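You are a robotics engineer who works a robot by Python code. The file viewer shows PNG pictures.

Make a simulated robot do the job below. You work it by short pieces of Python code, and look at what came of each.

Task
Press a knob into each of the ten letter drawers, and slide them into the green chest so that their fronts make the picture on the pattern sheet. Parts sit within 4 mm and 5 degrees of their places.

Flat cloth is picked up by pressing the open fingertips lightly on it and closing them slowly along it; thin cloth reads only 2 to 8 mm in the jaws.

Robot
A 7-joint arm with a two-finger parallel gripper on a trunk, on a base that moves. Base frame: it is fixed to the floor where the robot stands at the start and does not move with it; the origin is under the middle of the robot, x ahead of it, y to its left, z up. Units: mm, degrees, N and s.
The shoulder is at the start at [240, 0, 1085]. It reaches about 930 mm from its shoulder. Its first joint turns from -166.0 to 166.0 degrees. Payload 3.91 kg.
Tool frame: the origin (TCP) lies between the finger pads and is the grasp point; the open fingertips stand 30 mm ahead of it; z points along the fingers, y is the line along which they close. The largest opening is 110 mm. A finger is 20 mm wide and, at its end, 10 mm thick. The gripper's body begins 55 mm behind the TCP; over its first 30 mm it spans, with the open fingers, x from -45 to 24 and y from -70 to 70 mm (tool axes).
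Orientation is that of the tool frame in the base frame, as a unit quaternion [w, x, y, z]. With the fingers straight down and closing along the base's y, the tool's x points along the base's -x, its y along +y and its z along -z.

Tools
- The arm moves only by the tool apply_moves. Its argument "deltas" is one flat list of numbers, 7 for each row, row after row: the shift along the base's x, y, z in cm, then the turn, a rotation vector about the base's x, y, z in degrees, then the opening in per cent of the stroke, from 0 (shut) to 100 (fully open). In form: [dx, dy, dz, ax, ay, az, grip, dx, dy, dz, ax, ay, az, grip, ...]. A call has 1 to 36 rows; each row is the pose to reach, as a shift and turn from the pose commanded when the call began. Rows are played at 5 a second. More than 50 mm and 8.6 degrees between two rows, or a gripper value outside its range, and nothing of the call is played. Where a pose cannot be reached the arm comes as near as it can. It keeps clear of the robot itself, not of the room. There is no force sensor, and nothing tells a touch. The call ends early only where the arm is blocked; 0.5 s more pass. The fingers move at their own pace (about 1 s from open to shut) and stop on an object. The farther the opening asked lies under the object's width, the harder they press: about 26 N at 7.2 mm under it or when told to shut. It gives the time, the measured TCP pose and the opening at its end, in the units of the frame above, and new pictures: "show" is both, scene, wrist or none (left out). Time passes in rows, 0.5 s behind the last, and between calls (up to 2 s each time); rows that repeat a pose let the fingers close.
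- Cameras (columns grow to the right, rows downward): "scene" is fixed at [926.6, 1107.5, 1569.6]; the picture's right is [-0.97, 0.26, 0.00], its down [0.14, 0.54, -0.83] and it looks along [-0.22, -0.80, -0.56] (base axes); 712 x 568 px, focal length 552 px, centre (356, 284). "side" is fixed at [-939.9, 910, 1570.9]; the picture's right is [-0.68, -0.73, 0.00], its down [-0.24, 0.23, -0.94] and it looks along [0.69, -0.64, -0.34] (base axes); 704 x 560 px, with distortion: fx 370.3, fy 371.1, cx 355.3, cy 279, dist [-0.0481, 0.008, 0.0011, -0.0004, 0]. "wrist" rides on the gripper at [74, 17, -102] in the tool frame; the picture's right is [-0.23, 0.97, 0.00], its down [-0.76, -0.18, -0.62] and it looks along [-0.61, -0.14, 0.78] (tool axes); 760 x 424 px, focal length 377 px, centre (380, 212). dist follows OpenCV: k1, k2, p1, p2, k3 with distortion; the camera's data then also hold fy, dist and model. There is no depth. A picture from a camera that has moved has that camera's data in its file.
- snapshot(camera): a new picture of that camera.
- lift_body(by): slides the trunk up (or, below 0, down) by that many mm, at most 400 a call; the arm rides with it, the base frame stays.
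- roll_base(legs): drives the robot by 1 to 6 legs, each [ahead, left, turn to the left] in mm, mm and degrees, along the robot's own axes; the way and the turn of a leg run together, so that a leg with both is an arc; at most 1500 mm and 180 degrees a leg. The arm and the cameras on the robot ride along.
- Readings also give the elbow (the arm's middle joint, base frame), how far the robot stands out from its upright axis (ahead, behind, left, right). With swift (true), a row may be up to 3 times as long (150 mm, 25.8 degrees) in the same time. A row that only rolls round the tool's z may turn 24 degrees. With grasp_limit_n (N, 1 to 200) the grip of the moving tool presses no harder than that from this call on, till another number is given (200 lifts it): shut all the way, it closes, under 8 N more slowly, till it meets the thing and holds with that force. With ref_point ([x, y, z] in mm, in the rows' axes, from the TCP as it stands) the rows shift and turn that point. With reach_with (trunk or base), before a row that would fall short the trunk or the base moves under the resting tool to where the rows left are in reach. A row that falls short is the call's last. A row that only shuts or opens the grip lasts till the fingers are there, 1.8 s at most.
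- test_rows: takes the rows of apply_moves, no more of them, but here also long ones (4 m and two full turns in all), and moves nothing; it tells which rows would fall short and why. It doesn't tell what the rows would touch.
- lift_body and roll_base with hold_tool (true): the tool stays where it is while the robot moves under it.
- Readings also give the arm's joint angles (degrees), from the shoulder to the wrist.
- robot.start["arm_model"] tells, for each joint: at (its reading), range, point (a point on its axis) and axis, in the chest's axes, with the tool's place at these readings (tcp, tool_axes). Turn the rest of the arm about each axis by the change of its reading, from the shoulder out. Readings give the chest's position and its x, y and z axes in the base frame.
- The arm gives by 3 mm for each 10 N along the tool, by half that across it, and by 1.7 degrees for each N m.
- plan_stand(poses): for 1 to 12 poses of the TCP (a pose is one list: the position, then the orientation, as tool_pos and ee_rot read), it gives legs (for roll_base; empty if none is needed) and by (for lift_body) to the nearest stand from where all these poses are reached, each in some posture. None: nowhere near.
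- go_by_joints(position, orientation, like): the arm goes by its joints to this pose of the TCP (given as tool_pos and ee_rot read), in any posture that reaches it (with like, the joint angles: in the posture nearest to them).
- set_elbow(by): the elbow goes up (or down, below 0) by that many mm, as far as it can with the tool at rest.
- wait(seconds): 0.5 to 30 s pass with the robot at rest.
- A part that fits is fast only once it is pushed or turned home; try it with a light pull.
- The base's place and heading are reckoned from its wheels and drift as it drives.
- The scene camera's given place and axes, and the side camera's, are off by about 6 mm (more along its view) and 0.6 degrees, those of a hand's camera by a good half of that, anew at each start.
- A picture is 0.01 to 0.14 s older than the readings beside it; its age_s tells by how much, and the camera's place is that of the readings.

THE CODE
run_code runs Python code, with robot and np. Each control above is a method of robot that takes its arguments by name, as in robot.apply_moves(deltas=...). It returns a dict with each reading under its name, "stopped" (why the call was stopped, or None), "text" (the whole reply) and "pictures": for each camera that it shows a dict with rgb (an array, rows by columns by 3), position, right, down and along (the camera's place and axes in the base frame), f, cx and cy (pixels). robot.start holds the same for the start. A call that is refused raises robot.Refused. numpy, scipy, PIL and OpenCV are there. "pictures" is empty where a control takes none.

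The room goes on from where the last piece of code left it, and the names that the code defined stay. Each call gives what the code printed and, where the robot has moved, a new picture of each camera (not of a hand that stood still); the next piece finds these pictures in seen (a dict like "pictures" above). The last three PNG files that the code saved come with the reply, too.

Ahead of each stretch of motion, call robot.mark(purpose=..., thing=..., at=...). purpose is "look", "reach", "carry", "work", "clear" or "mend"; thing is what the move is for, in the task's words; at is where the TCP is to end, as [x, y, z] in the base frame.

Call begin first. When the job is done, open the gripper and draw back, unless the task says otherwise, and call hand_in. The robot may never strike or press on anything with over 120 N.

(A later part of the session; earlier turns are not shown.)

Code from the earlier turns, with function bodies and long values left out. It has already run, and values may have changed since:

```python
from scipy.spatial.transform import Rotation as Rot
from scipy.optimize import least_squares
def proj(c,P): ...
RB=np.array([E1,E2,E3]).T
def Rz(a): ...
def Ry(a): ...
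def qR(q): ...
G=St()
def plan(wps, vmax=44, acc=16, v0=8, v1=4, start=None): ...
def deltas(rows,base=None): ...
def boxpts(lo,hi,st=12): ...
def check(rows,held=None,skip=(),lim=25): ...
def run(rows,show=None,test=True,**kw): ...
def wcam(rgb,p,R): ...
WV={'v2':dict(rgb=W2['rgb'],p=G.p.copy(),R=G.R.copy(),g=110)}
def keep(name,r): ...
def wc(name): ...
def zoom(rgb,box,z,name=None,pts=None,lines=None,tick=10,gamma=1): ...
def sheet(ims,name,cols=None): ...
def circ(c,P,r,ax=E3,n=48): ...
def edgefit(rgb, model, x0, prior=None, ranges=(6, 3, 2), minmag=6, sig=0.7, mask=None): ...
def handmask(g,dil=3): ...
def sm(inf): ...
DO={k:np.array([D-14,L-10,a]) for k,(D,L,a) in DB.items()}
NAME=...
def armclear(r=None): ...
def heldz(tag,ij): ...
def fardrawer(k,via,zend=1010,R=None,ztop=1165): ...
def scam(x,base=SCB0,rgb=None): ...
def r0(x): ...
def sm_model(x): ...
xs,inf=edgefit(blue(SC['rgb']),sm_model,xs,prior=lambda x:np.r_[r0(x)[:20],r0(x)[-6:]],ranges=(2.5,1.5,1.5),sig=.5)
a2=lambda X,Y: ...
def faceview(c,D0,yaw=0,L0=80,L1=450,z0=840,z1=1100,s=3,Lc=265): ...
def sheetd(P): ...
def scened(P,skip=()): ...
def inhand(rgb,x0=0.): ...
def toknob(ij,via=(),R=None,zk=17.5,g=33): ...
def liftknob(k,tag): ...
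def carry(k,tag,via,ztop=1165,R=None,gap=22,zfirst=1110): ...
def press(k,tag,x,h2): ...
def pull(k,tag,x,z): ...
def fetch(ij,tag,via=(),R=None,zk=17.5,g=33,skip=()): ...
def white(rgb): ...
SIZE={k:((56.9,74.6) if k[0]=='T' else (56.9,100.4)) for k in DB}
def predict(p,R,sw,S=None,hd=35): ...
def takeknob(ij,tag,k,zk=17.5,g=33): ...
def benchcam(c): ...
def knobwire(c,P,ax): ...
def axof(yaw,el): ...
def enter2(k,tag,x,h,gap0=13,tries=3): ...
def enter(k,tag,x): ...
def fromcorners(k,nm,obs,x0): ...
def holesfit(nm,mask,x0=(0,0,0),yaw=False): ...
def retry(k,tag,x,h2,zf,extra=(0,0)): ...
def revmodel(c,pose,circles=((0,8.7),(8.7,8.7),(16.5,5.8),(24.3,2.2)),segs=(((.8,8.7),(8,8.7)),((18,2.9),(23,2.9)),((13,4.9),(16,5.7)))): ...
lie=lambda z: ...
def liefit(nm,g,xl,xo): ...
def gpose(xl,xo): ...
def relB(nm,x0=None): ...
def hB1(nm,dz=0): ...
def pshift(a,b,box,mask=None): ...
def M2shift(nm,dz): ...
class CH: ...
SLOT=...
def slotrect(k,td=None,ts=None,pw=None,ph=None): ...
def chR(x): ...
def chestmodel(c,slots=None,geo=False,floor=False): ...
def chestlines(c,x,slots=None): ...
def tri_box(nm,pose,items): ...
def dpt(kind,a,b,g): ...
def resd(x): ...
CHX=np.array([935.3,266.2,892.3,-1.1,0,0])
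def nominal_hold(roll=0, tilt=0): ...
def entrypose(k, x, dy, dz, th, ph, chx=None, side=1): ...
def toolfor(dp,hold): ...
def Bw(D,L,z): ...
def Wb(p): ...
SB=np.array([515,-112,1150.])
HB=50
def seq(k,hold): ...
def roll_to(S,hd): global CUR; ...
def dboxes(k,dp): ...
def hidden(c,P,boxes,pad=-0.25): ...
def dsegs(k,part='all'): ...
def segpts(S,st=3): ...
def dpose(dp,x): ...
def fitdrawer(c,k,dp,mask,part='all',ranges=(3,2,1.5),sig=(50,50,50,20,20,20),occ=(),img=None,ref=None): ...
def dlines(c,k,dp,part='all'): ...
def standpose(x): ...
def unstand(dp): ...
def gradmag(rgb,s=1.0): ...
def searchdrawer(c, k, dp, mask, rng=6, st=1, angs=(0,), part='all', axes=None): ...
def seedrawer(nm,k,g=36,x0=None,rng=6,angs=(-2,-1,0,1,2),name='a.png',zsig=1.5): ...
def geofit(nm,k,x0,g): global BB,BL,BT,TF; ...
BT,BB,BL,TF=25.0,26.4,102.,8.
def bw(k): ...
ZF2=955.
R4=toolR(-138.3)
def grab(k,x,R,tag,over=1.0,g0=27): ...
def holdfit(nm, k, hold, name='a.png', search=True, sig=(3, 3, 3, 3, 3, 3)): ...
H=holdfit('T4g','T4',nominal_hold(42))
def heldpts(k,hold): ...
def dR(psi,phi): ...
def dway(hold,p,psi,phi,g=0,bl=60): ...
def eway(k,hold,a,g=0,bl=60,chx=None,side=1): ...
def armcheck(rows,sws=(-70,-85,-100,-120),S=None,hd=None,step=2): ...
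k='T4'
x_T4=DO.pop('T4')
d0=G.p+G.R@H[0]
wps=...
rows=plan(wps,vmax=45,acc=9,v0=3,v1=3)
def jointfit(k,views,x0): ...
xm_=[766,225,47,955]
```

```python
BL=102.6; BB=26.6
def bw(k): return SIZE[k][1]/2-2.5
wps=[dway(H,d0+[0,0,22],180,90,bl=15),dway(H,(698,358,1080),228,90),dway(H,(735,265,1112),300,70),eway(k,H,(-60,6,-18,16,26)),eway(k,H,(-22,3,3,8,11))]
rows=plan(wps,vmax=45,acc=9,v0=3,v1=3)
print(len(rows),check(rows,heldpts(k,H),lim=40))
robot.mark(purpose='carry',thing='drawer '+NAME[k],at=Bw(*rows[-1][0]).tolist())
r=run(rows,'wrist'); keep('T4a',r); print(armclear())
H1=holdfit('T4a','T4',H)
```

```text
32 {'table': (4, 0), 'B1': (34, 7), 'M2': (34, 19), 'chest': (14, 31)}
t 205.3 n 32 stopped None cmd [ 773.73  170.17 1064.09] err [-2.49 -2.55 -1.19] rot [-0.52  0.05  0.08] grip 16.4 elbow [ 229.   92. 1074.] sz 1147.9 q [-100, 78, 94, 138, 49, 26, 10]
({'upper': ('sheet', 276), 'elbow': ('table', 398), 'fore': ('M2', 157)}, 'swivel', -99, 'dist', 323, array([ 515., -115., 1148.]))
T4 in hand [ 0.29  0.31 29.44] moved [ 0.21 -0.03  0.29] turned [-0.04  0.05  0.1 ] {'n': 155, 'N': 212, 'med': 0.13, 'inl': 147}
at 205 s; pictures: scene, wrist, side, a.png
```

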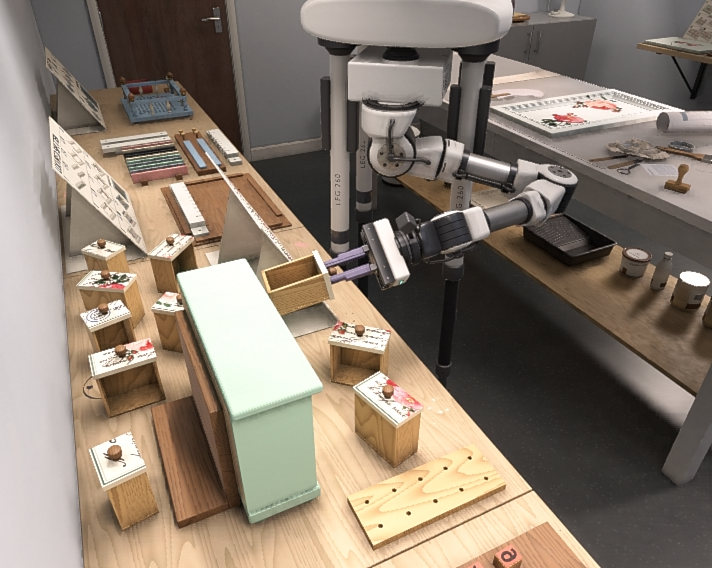

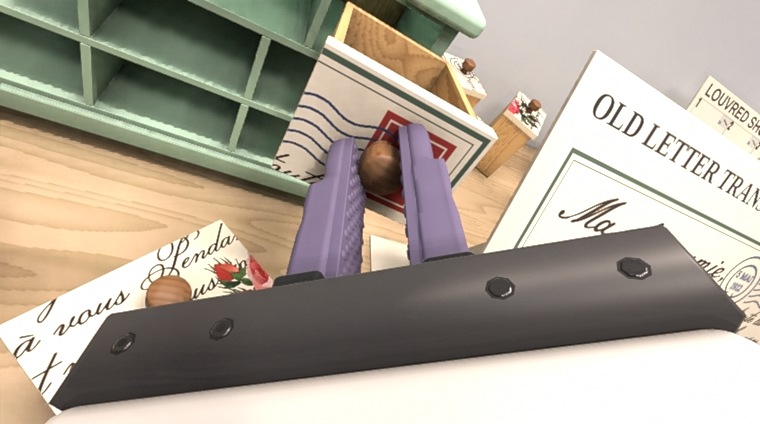

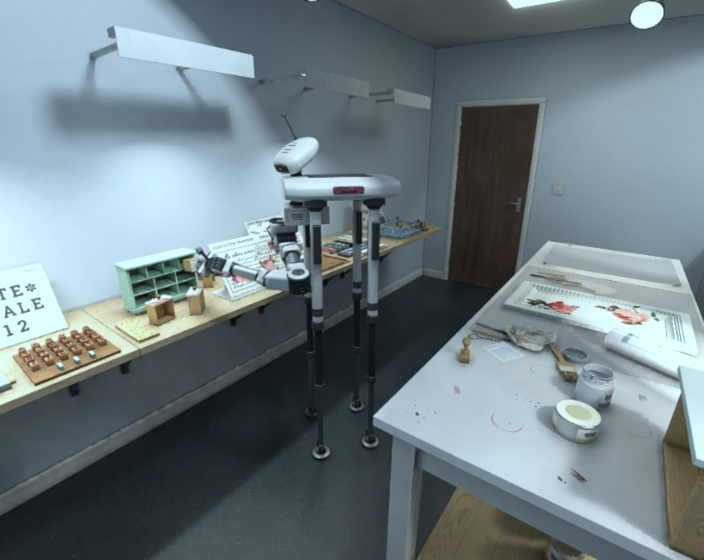

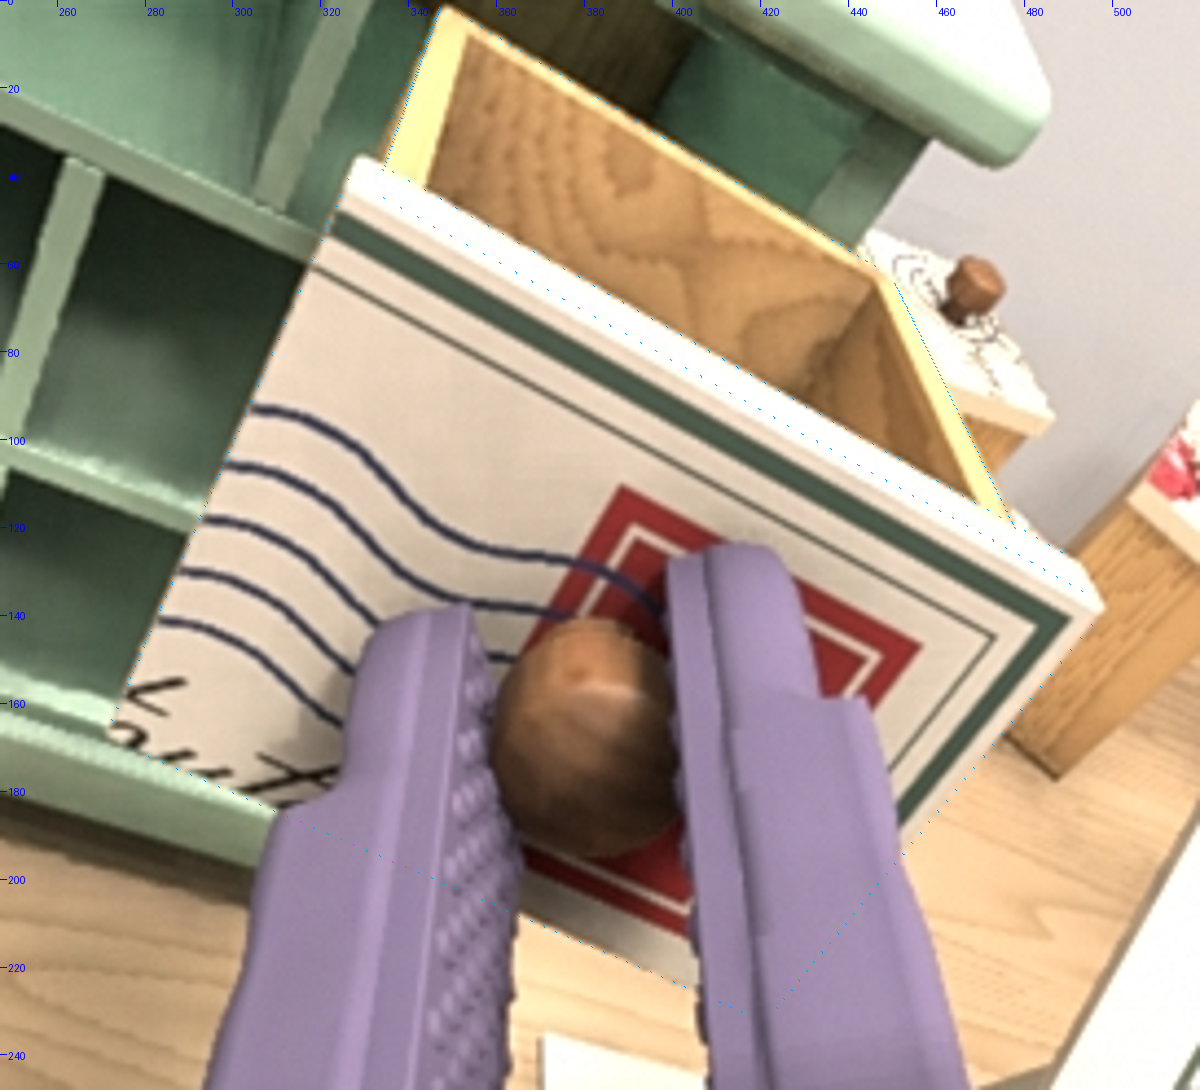

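```python
INS={}   # drawer -> pose in the chest frame
def seatpose(k):
    l,r,b,t=slotrect(k); return np.array([-TF,(l+r)/2,b+BB]),Ry(-90)
def tochest(dp,x): Rc=chR(x); return Rc.T@(dp[0]-x[:3]),Rc.T@dp[1]
def fromchest(dp,x): Rc=chR(x); return x[:3]+Rc@dp[0],Rc@dp[1]
def seechest(nm,k=None,hold=None,x0=None,name='b.png',g=17,ranges=(6,4,2,1.5),rs_=.6,fronts=True):
    c=wc(nm); v=WV[nm]; x0=CHX if x0 is None else x0; occ=[]
    if k: occ+=dboxes(k,(v['p']+v['R']@hold[0],v['R']@hold[1]))
    for j in DO: occ+=dboxes(j,standpose([*DO[j],954]))
    fr=sum([[b for b in dboxes(j,fromchest(INS[j],x0))[::5]] for j in INS],[])
    A=[];B=[];pol=[]
    for j in SLOT:
        if j in INS: continue
        l,r,b,t=slotrect(j)
        for a,e,p in [((l,b),(l,t),1),((l,t),(r,t),1),((r,t),(r,b),1),((r,b),(l,b),0)]:
            a_,b_=segpts([((0,*a),(0,*e))],4); A.append(a_);B.append(b_);pol+=[p]*len(a_)
    A=np.vstack(A);B=np.vstack(B);pol=np.array(pol,float); P=A@chR(x0).T+x0[:3]
    vis=~hidden(c,P,occ,3)&~hidden(c,P,fr,1.2); A,B,pol=A[vis],B[vis],pol[vis]
    if fronts:
        for j in INS:
            a_,b_=segpts(dsegs(j,'face'),4); p,R=INS[j]; a_=a_@R.T+p;b_=b_@R.T+p; P=a_@chR(x0).T+x0[:3]
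            vis=~hidden(c,P,occ,3)&~hidden(c,P,fr); A=np.vstack([A,a_[vis]]);B=np.vstack([B,b_[vis]]);pol=np.r_[pol,np.zeros(vis.sum())]
    m=lambda x:(proj(c,A@chR(x).T+x[:3]),proj(c,B@chR(x).T+x[:3]),pol)
    x,inf=edgefit(c['rgb'],m,x0,prior=lambda x:np.r_[(x[:3]-x0[:3])/5,(x[3:]-x0[3:])/rs_],ranges=ranges,mask=handmask(g,4),minmag=4)
    print('chest',x,sm(inf))
    if name:
        L=[np.array([u,u+.3]) for u in m(x)[0]]+(dlines(c,k,(v['p']+v['R']@hold[0],v['R']@hold[1])) if k else [])
        zoom(c['rgb'],(0,0,760,260),2,name,lines=L,pts=inf['pts'][np.abs(inf['r'][inf['ok']])>1],tick=0)
    return x
def corners(nm,k,hold,x):
    v=WV[nm]; p,R=tochest((v['p']+v['R']@hold[0],v['R']@hold[1]),x); l,r,b,t=slotrect(k)
    for lab,X,s in (('TL',BT,1),('TR',BT,-1),('BL',-BB,1),('BR',-BB,-1)):
        q=p+R@[X,s*bw(k),-BL]; print(' ',lab,'depth %.1f side gap %.1f vert gap %.1f'%(q[0],(l-q[1]) if s>0 else (q[1]-r),(t-q[2]) if X>0 else (q[2]-b)))
    print('  front',p-seatpose(k)[0],'turn',np.degrees(Rot.from_matrix(R@Ry(90)).as_rotvec()))
    return p,R
xa=seechest('T4a','T4',H1); corners('T4a','T4',H1,xa)
```

```text
chest [938.34 269.03 890.55  -1.08  -0.39   0.42] {'n': 187, 'N': 552, 'med': 0.08, 'inl': 185}
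  TL depth -23.5 side gap 4.5 vert gap 0.2
  TR depth -33.2 side gap -1.9 vert gap -0.3
  BL depth -33.5 side gap 3.4 vert gap 4.1
  BR depth -43.3 side gap -0.8 vert gap 4.6
  front [-124.85   11.53   23.91] turn [ 0.42 11.27 -8.04]
at 205 s; pictures: b.png
```

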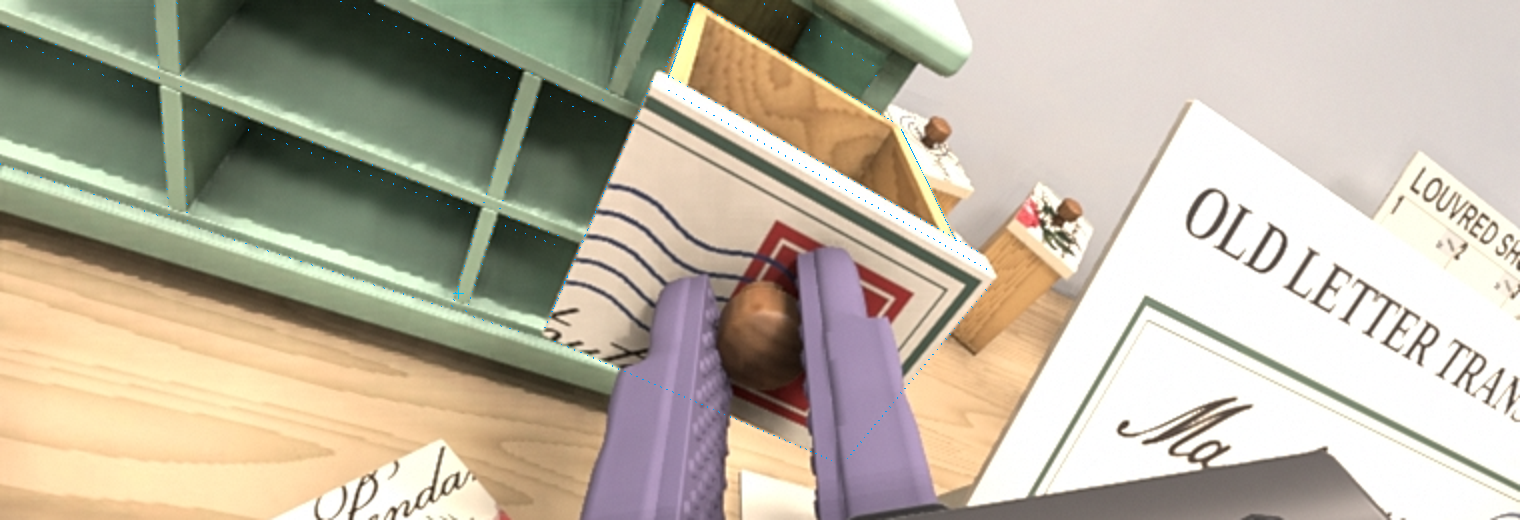

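```python
c=wc('T4a')
zoom(c['rgb'],(150,0,520,200),4,'a.png',lines=chestlines(c,xa),tick=20)
zoom(c['rgb'],(290,0,510,90),7,'b.png',tick=20,gamma=.7)
```

```text
at 205 s; pictures: a.png, b.png
```

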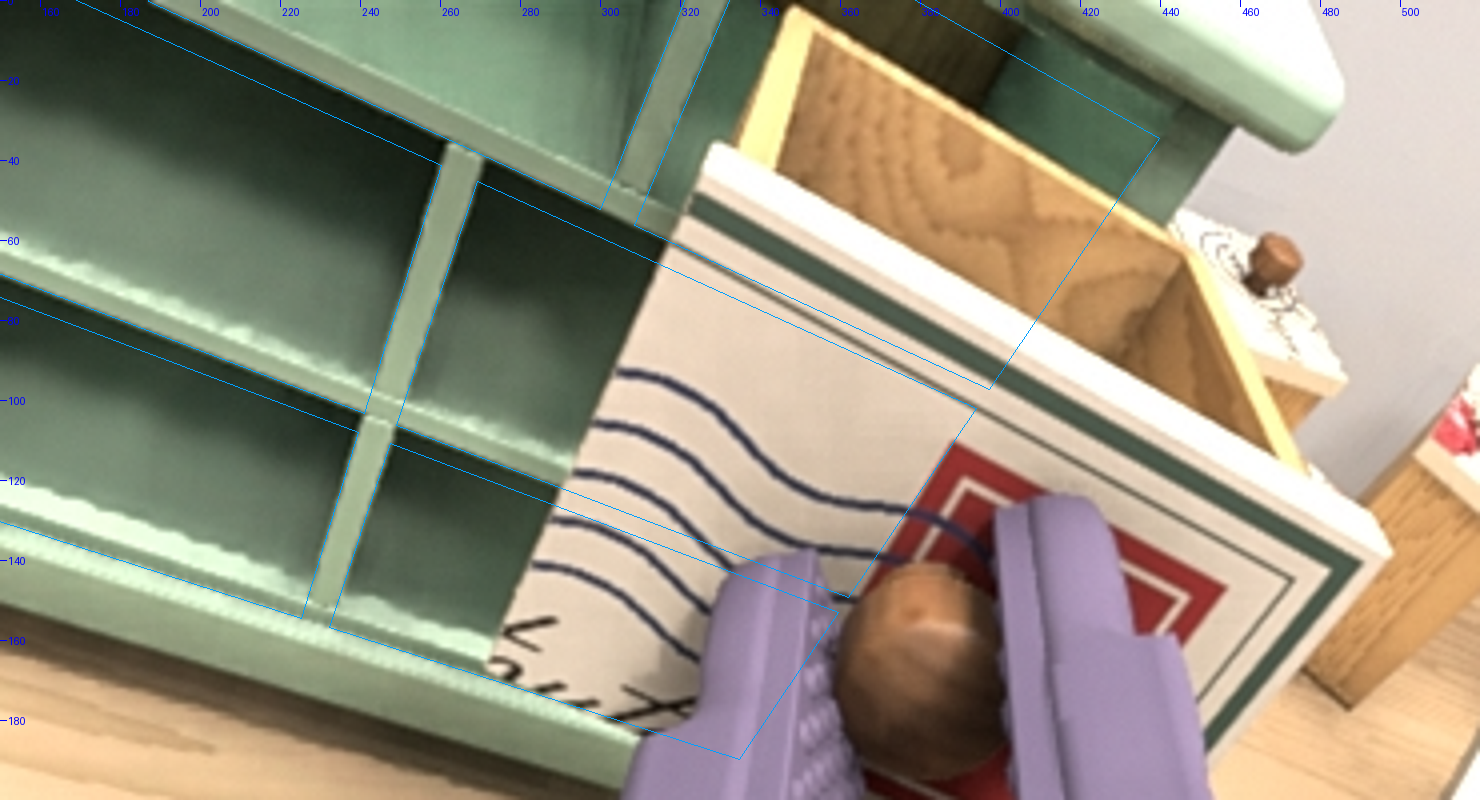

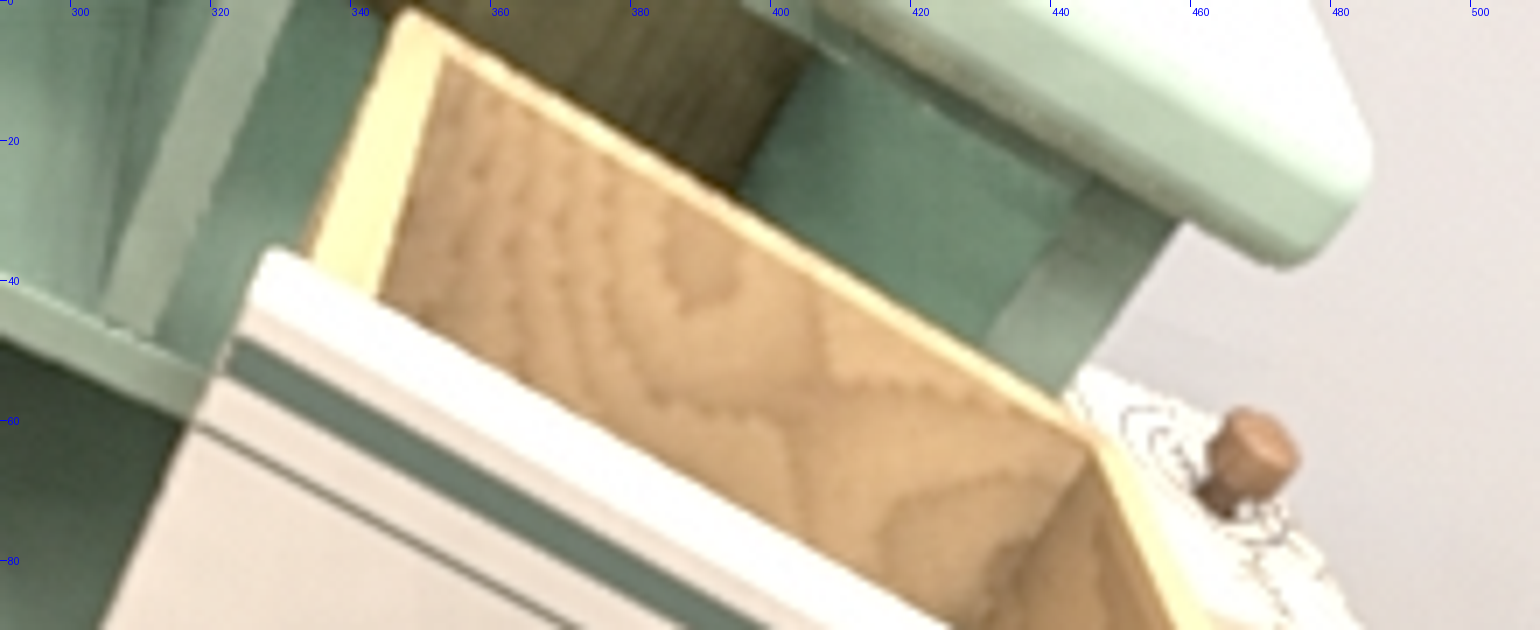

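```python
def seechest(nm,k=None,hold=None,x0=None,name='b.png',g=17,ranges=(8,4,2),rs_=.6,fronts=True,box=(0,0,760,230)):
    c=wc(nm); v=WV[nm]; x0=CHX if x0 is None else x0; occ=[]
    if k: occ+=dboxes(k,(v['p']+v['R']@hold[0],v['R']@hold[1]))
    for j in DO: occ+=dboxes(j,standpose([*DO[j],954]))
    def build(xc,floor):
        fr=sum([[b for b in dboxes(j,fromchest(INS[j],xc))[::5]] for j in INS],[])+[(xc[:3],chR(xc),np.array([-14,-175,179.]),np.array([100,175,192.]))]
        A=[];B=[];pol=[]
        for j in SLOT:
            if j in INS: continue
            l,r,b,t=slotrect(j)
            for a,e,p in [((l,b),(l,t),1),((l,t),(r,t),1),((r,t),(r,b),1)]+([((r,b),(l,b),0)] if floor else []):
                if j[0]=='T' and a[1]==t and e[1]==t: continue
                a_,b_=segpts([((0,*a),(0,*e))],4); A.append(a_);B.append(b_);pol+=[p]*len(a_)
        A=np.vstack(A);B=np.vstack(B);pol=np.array(pol,float); P=A@chR(xc).T+xc[:3]
        vis=~hidden(c,P,occ,3)&~hidden(c,P,fr,1.2); A,B,pol=A[vis],B[vis],pol[vis]
        if fronts and (floor or fronts==2):
            for j in INS:
                a_,b_=segpts(dsegs(j,'face'),4); p,R=INS[j]; a_=a_@R.T+p;b_=b_@R.T+p; P=a_@chR(xc).T+xc[:3]
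                vis=~hidden(c,P,occ,3)&~hidden(c,P,fr); A=np.vstack([A,a_[vis]]);B=np.vstack([B,b_[vis]]);pol=np.r_[pol,np.zeros(vis.sum())]
        return lambda x:(proj(c,A@chR(x).T+x[:3]),proj(c,B@chR(x).T+x[:3]),pol)
    pr=lambda x:np.r_[(x[:3]-x0[:3])/5,(x[3:]-x0[3:])/rs_]; mk=handmask(g,4)
    x,inf=edgefit(c['rgb'],build(x0,False),x0,prior=pr,ranges=ranges,mask=mk,minmag=4); print('first',x,sm(inf))
    x,inf=edgefit(c['rgb'],build(x,True),x,prior=pr,ranges=(1.5,1.5),mask=mk,minmag=4); print('chest',x,sm(inf))
    if name:
        L=chestlines(c,x)+(dlines(c,k,(v['p']+v['R']@hold[0],v['R']@hold[1])) if k else [])
        zoom(c['rgb'],box,1520/(box[2]-box[0]),name,lines=L,tick=0,gamma=.8)
    return x
xa=seechest('T4a','T4',H1,box=(0,0,520,200)); corners('T4a','T4',H1,xa)
```

```text
first [938.19 268.98 895.48  -1.09  -0.33   0.42] {'n': 151, 'N': 325, 'med': 0.09, 'inl': 149}
chest [938.23 268.98 895.37  -1.1   -0.31   0.4 ] {'n': 253, 'N': 491, 'med': 0.1, 'inl': 250}
  TL depth -23.6 side gap 4.6 vert gap 5.1
  TR depth -33.3 side gap -1.9 vert gap 4.7
  BL depth -33.6 side gap 3.5 vert gap -0.7
  BR depth -43.3 side gap -0.8 vert gap -0.3
  front [-124.95   11.42   18.87] turn [ 0.44 11.2  -8.02]
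at 205 s; pictures: b.png
```

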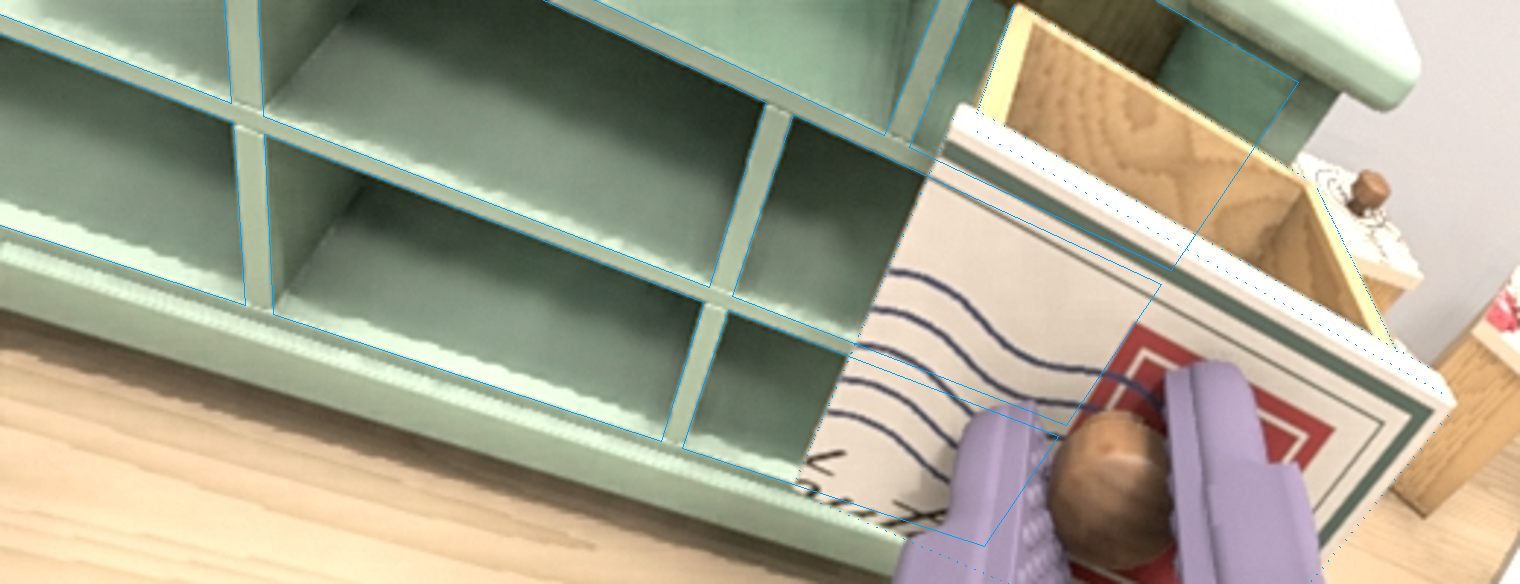

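```python
def erow(k,hold,chx,x,gy,gz,th,ph,side=1):
    xx=max(x,0); t=toolfor(entrypose(k,x,gy+xx*np.tan(np.radians(th)),gz+xx*np.tan(np.radians(ph)),th,ph,chx=chx,side=side),hold); return (t[0],t[1],0.)
def entryrows(k,hold,chx,x0,th,ph,side=1,gy=-1.0,gz=-.3):
    T=[(x,3.,3.4,1) for x in ((-17,-8) if x0<-19 else (-8,) if x0<-11 else ())]+[(-1.5,3,3.4,1),(2.8,2.6,2.9,1),(4.8,.8,.9,1),(5.6,gy,gz,.96),(6.4,gy,gz,.8),(7.5,gy,gz,.56),(9,gy*.7,gz,.3),(10.5,.3,.8,.09),(11.5,1.,1.6,0)]
    return [erow(k,hold,chx,x,a,b,th*f,ph*f,side) for x,a,b,f in T]
cx=np.array([938.0,268.7,894.8,-1.1,-.3,.4]); H=H1
rows=entryrows(k,H,cx,-23.6,8,11)
print([ (np.round(r_[0],1).tolist()) for r_ in rows]); print(check(rows,heldpts(k,H),skip=('chest',),lim=40),check(rows,lim=40))
robot.mark(purpose='carry',thing='drawer '+NAME[k],at=Bw(*rows[-1][0]).tolist())
r=run(rows,'wrist'); keep('T4b',r)
H2=holdfit('T4b','T4',H,search=False); xb=seechest('T4b','T4',H2,x0=cx,box=(0,0,560,220)); corners('T4b','T4',H2,xb)
```

```text
[[780.2, 171.3, 1064.6], [789.2, 171.1, 1064.7], [795.7, 171.0, 1064.7], [800.0, 170.9, 1064.7], [802.0, 172.4, 1066.3], [802.9, 173.3, 1066.4], [804.2, 170.3, 1062.3], [806.3, 165.8, 1056.3], [809.5, 160.7, 1049.9], [812.6, 156.0, 1043.7], [814.5, 153.7, 1040.8]]
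{'M2': (35, 10)} {'M2': (35, 10)}
t 208.0 n 11 stopped None cmd [ 814.46  153.74 1040.83] err [-17.52   0.78   3.97] rot [0.08 0.29 0.39] grip 16.3 elbow [ 239.   88. 1026.] sz 1147.3 q [-100, 72, 106, 142, 58, 8, 13]
T4 in hand [-0.88  0.95 31.55] moved [-1.17  0.65  2.11] turned [ 0.35 -1.66  1.21] {'n': 81, 'N': 209, 'med': 0.16, 'inl': 71}
first [930.18 264.34 900.04  -0.74  -0.26   0.26] {'n': 72, 'N': 328, 'med': 0.3, 'inl': 49}
chest [930.75 264.53 899.64  -0.62  -0.18   0.35] {'n': 93, 'N': 492, 'med': 0.55, 'inl': 54}
  TL depth 20.8 side gap 0.4 vert gap 8.9
  TR depth 19.2 side gap 1.6 vert gap 10.4
  BL depth 19.6 side gap -0.8 vert gap -5.5
  BR depth 18.0 side gap 2.8 vert gap -7.0
  front [-75.09   3.54  -3.86] turn [ 1.28  1.35 -1.32]
at 208 s; pictures: scene, wrist, side, a.png, b.png
```

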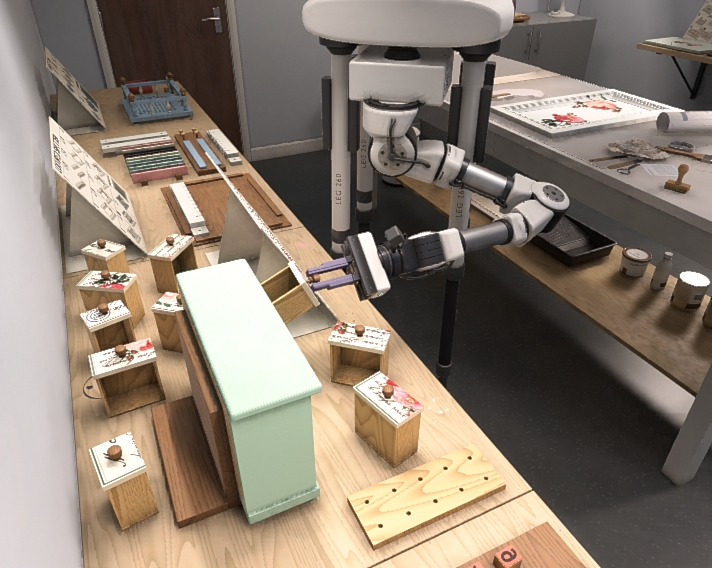

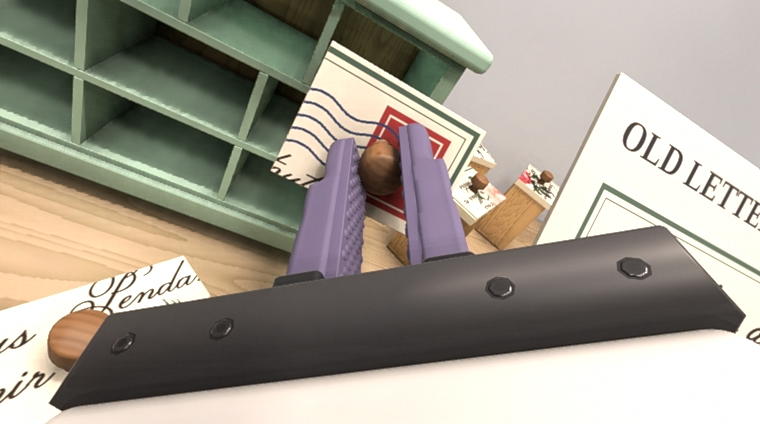

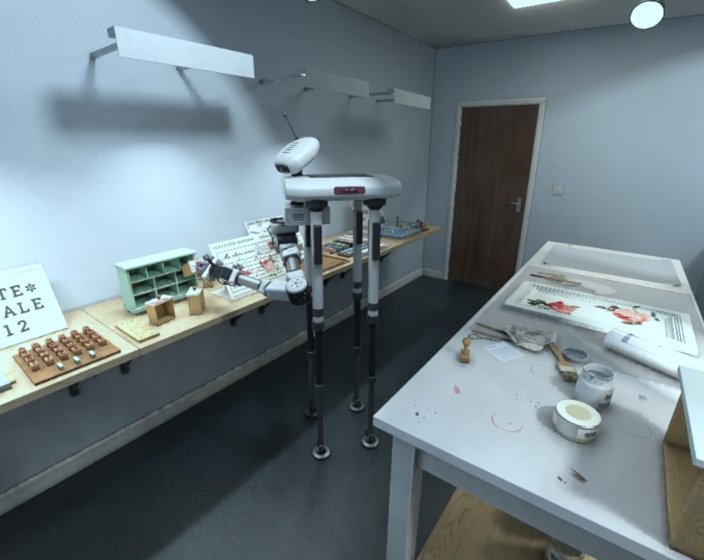

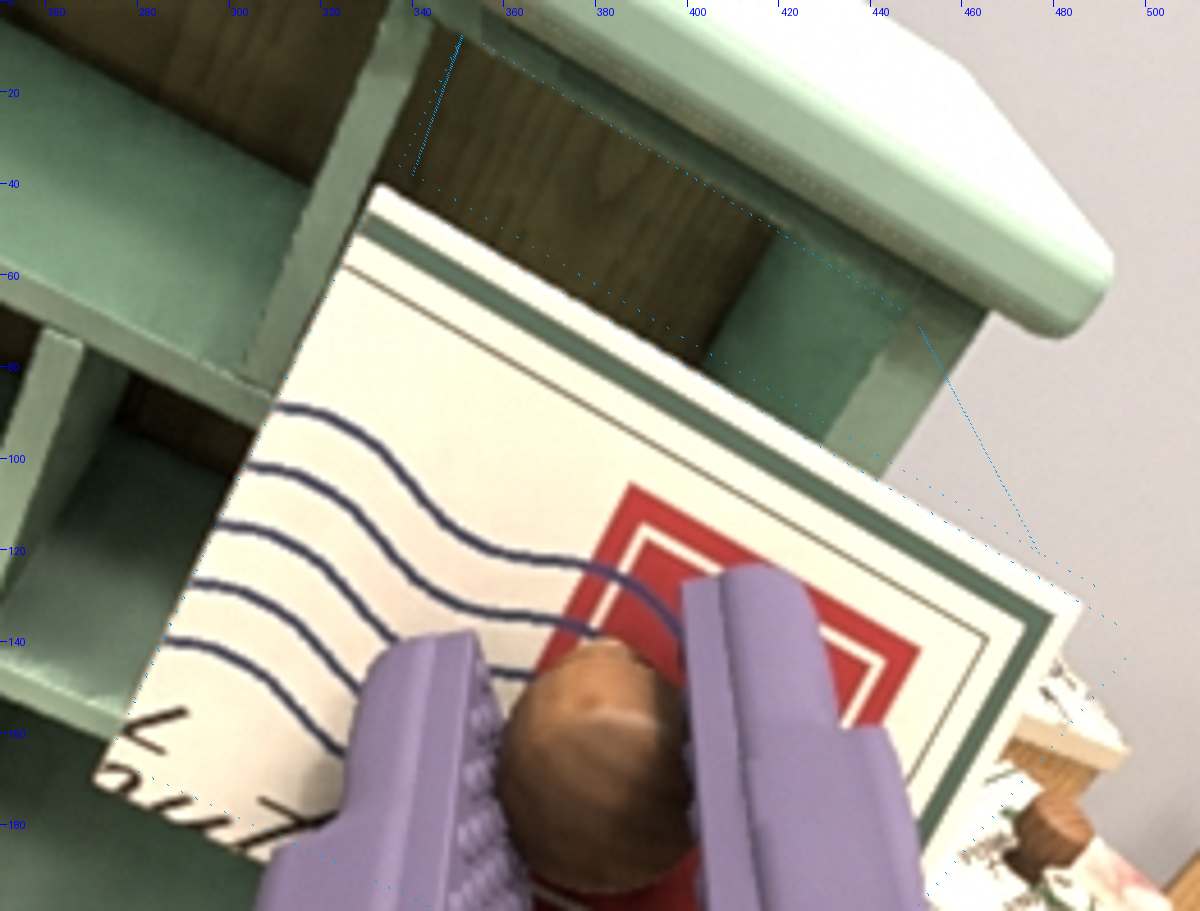

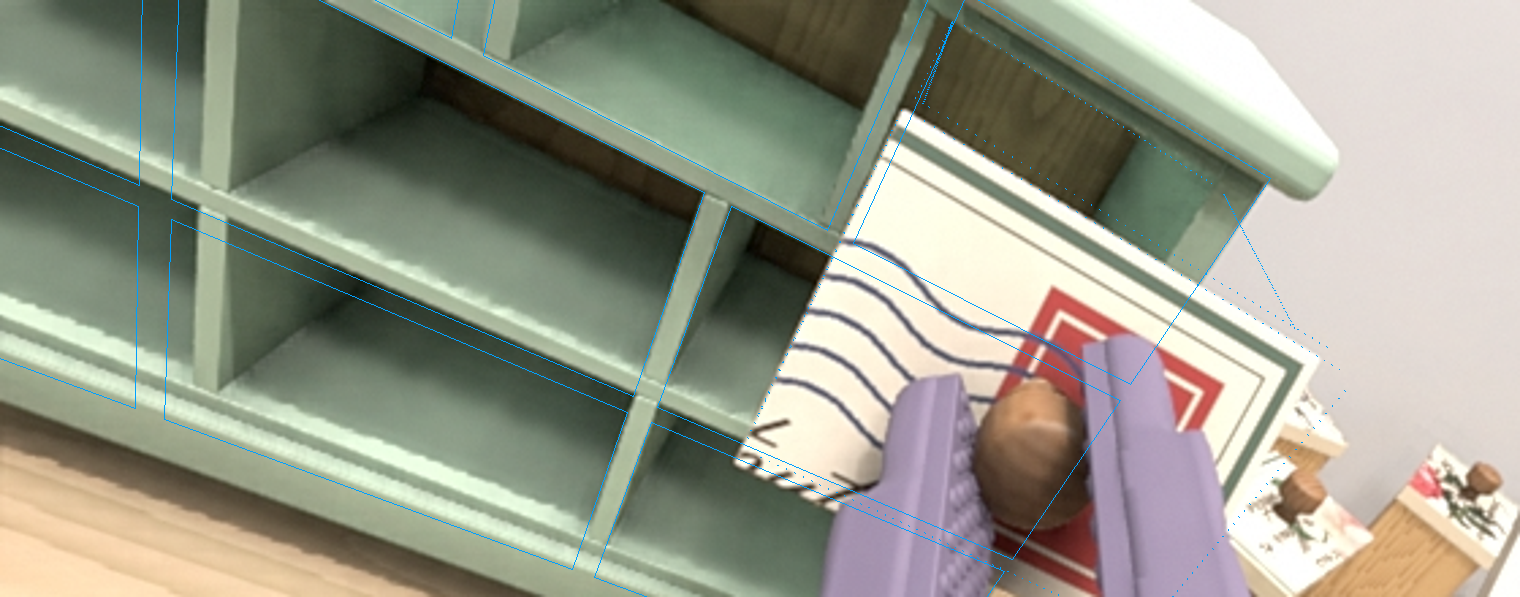

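```python
print(r['text'])
WV['T4b']['p']=Wb(r['tool_pos'])+[2,2,1]
xb=seechest('T4b',x0=cx,box=(0,0,560,260),ranges=(10,6,3,2))
best=None
c0_=wcam(WV['T4b']['rgb'],np.zeros(3),np.eye(3))
obs=[((1,1),(332.5,40)),((1,-1),(486.5,131)),((-1,1),(270.3,169.3))]
def hp(x): return dpose(H,x)
def rs2(x):
    p,R=hp(x); kn=p+R@[0,0,12]
    return np.r_[np.ravel([proj(c0_,p+R@[a*28.45,b*37.3,0])-uv for (a,b),uv in obs]),(kn-[0,.3,17.4])/[2,.3,2],x[3]/1,x[5]/2]
s=least_squares(rs2,[-3,0,0,0,-18,0]); print(s.x,s.fun)
Hb=holdfit('T4b','T4',hp(s.x),search=False,sig=(3,3,3,5,5,5))
print('knob',Hb[0]+Hb[1]@[0,0,12],'turn',np.degrees(Rot.from_matrix(Hb[1]@H[1].T).as_rotvec()))
corners('T4b','T4',Hb,xb)
sc_=scam(xs,rgb=seen['scene']['rgb'])
zoom(sc_['rgb'],(230,215,410,335),8,'c.png')
```

```text
t: 208.0
tool_pos: [754.4, 299.8, 1044.8]
ee_rot: [0.194, 0.635, 0.307, 0.682]
grip_width: 16.3
joint angles: [-99.6, 72.2, 105.8, 141.8, 57.7, 7.9, 13.4]
elbow: [218.1, 131.2, 1026.5]
joints allow a turn about the tool's z of: [180.0, -320.0]
trunk travel left (down, up): [-662.0, 21.0]
robot x, y, heading: [407.1, -226.9, 60.2]
stands out: [663.0, 340.0, 420.0, 340.0]
chest position: [473.9, -105.4, 1147.3]
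chest axes: [[0.4974, 0.8675, 0.0026], [-0.8675, 0.4974, -0.0022], [-0.0032, -0.0012, 1.0]]
first [939.84 268.81 894.83  -1.35  -0.66   0.  ] {'n': 196, 'N': 404, 'med': 0.11, 'inl': 185}
chest [939.82 268.8  894.78  -1.35  -0.64  -0.  ] {'n': 306, 'N': 616, 'med': 0.1, 'inl': 291}
[ -2.04  -1.44   6.44   4.67 -20.15  -0.66] [-2.68  0.38  3.65  1.63  1.39 -1.8   1.21 -1.51  3.64  4.67 -0.33]
T4 in hand [-2.09 -0.19 35.96] moved [-0.34  0.94  0.08] turned [ 7.31 -0.56  2.92] {'n': 55, 'N': 84, 'med': 0.1, 'inl': 53}
knob [ 2.09  2.42 25.02] turn [ 12.43 -20.53   0.97]
  TL depth 5.8 side gap 9.3 vert gap 42.4
  TR depth 0.4 side gap -7.1 vert gap 42.9
  BL depth -15.1 side gap 7.3 vert gap -34.6
  BR depth -20.4 side gap -5.2 vert gap -35.1
  front [-92.51  -0.39   4.54] turn [ 1.35 23.93 -4.24]
at 208 s; pictures: b.png, a.png, c.png
```

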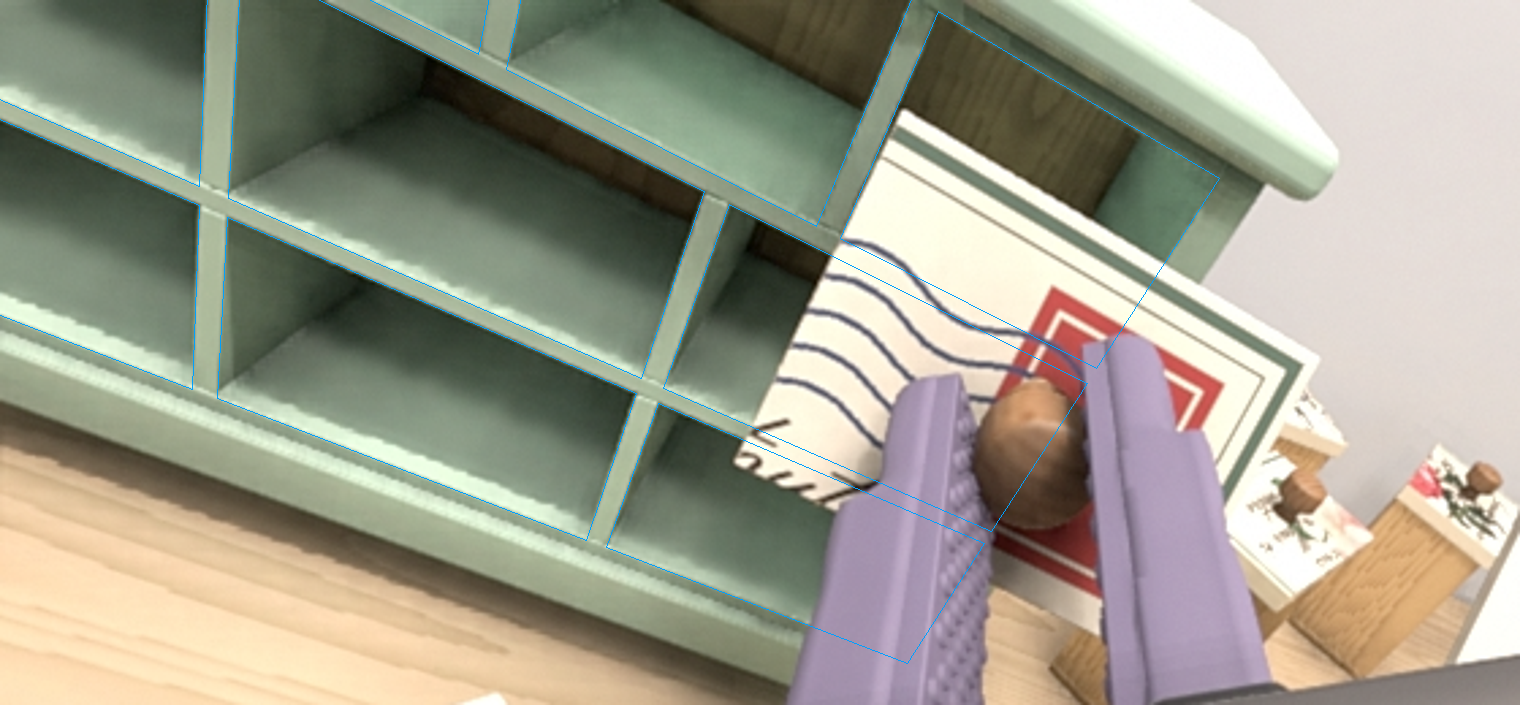

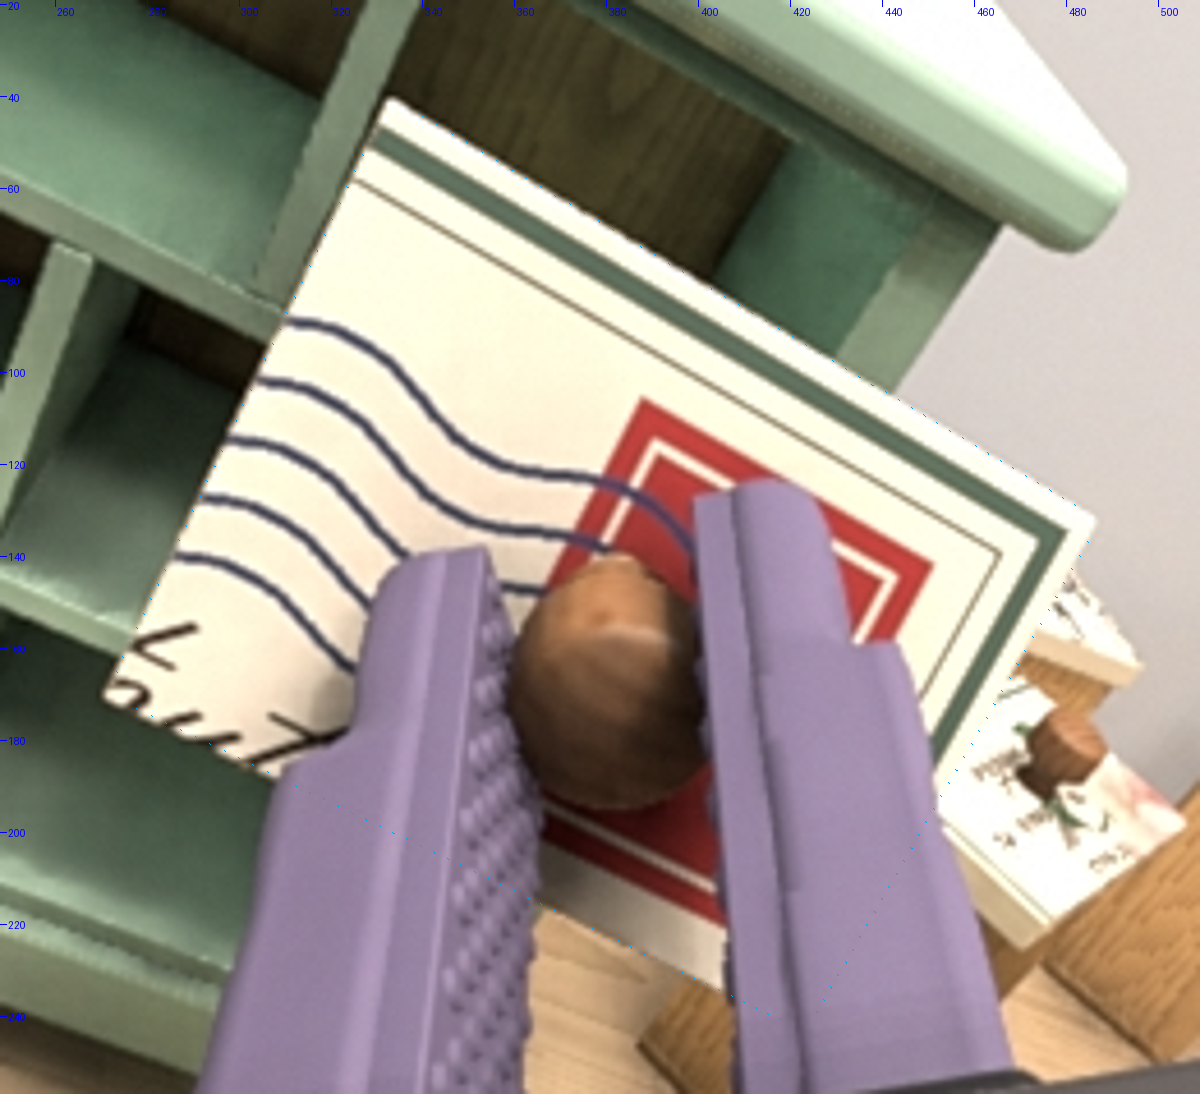

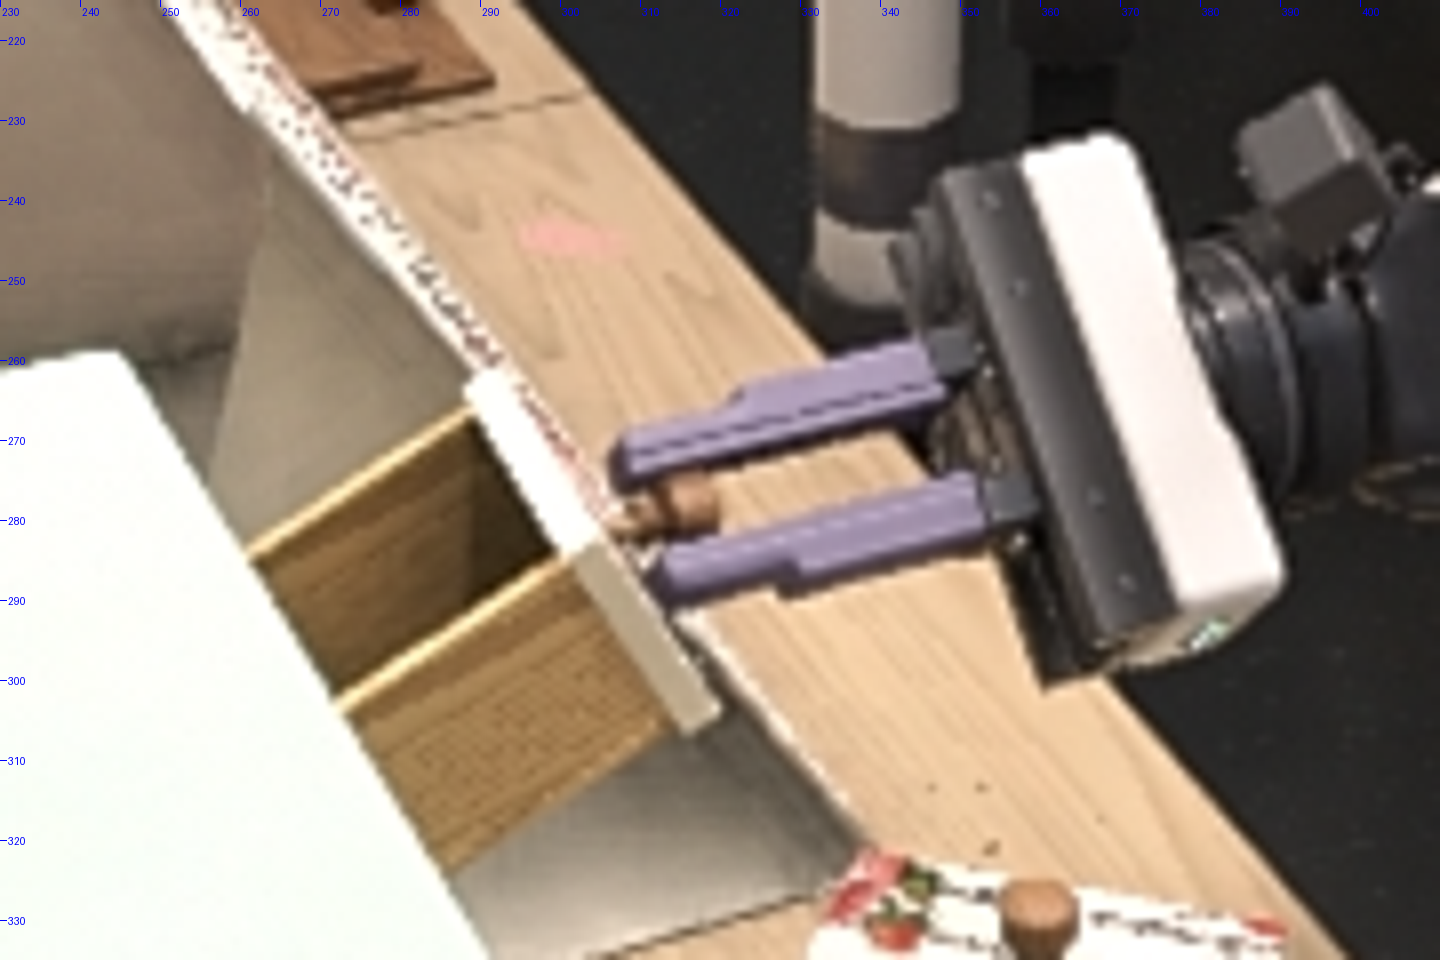

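```python
sheet([zoom(WV[n]['rgb'],(340,110,430,210),8,gamma=.7) for n in('T4a','T4b')],'a.png')
ims=[]
for i in range(6): ims.append(np.asarray(robot.snapshot(camera='scene')['pictures']['scene']['rgb']).astype(float))
avg=np.mean(ims,0); sc_=scam(xs,rgb=avg)
pt=WV['T4b']['p']; Rt=RB.T@qR(r['ee_rot'])
dpw=(pt+Rt@Hb[0],Rt@Hb[1])
kn=[circ(sc_,pt+Rt@[0.3,0.3,z],rr,Rt[:,2]) for z,rr in((13.2,8.7),(21.9,8.7),(29.4,5.8),(37.2,2.2))]
sheet([zoom(avg,(285,255,335,310),15),zoom(avg,(285,255,335,310),15,lines=kn+dlines(sc_,'T4',dpw))],'b.png')
```

```text
at 208 s; pictures: a.png, b.png
```

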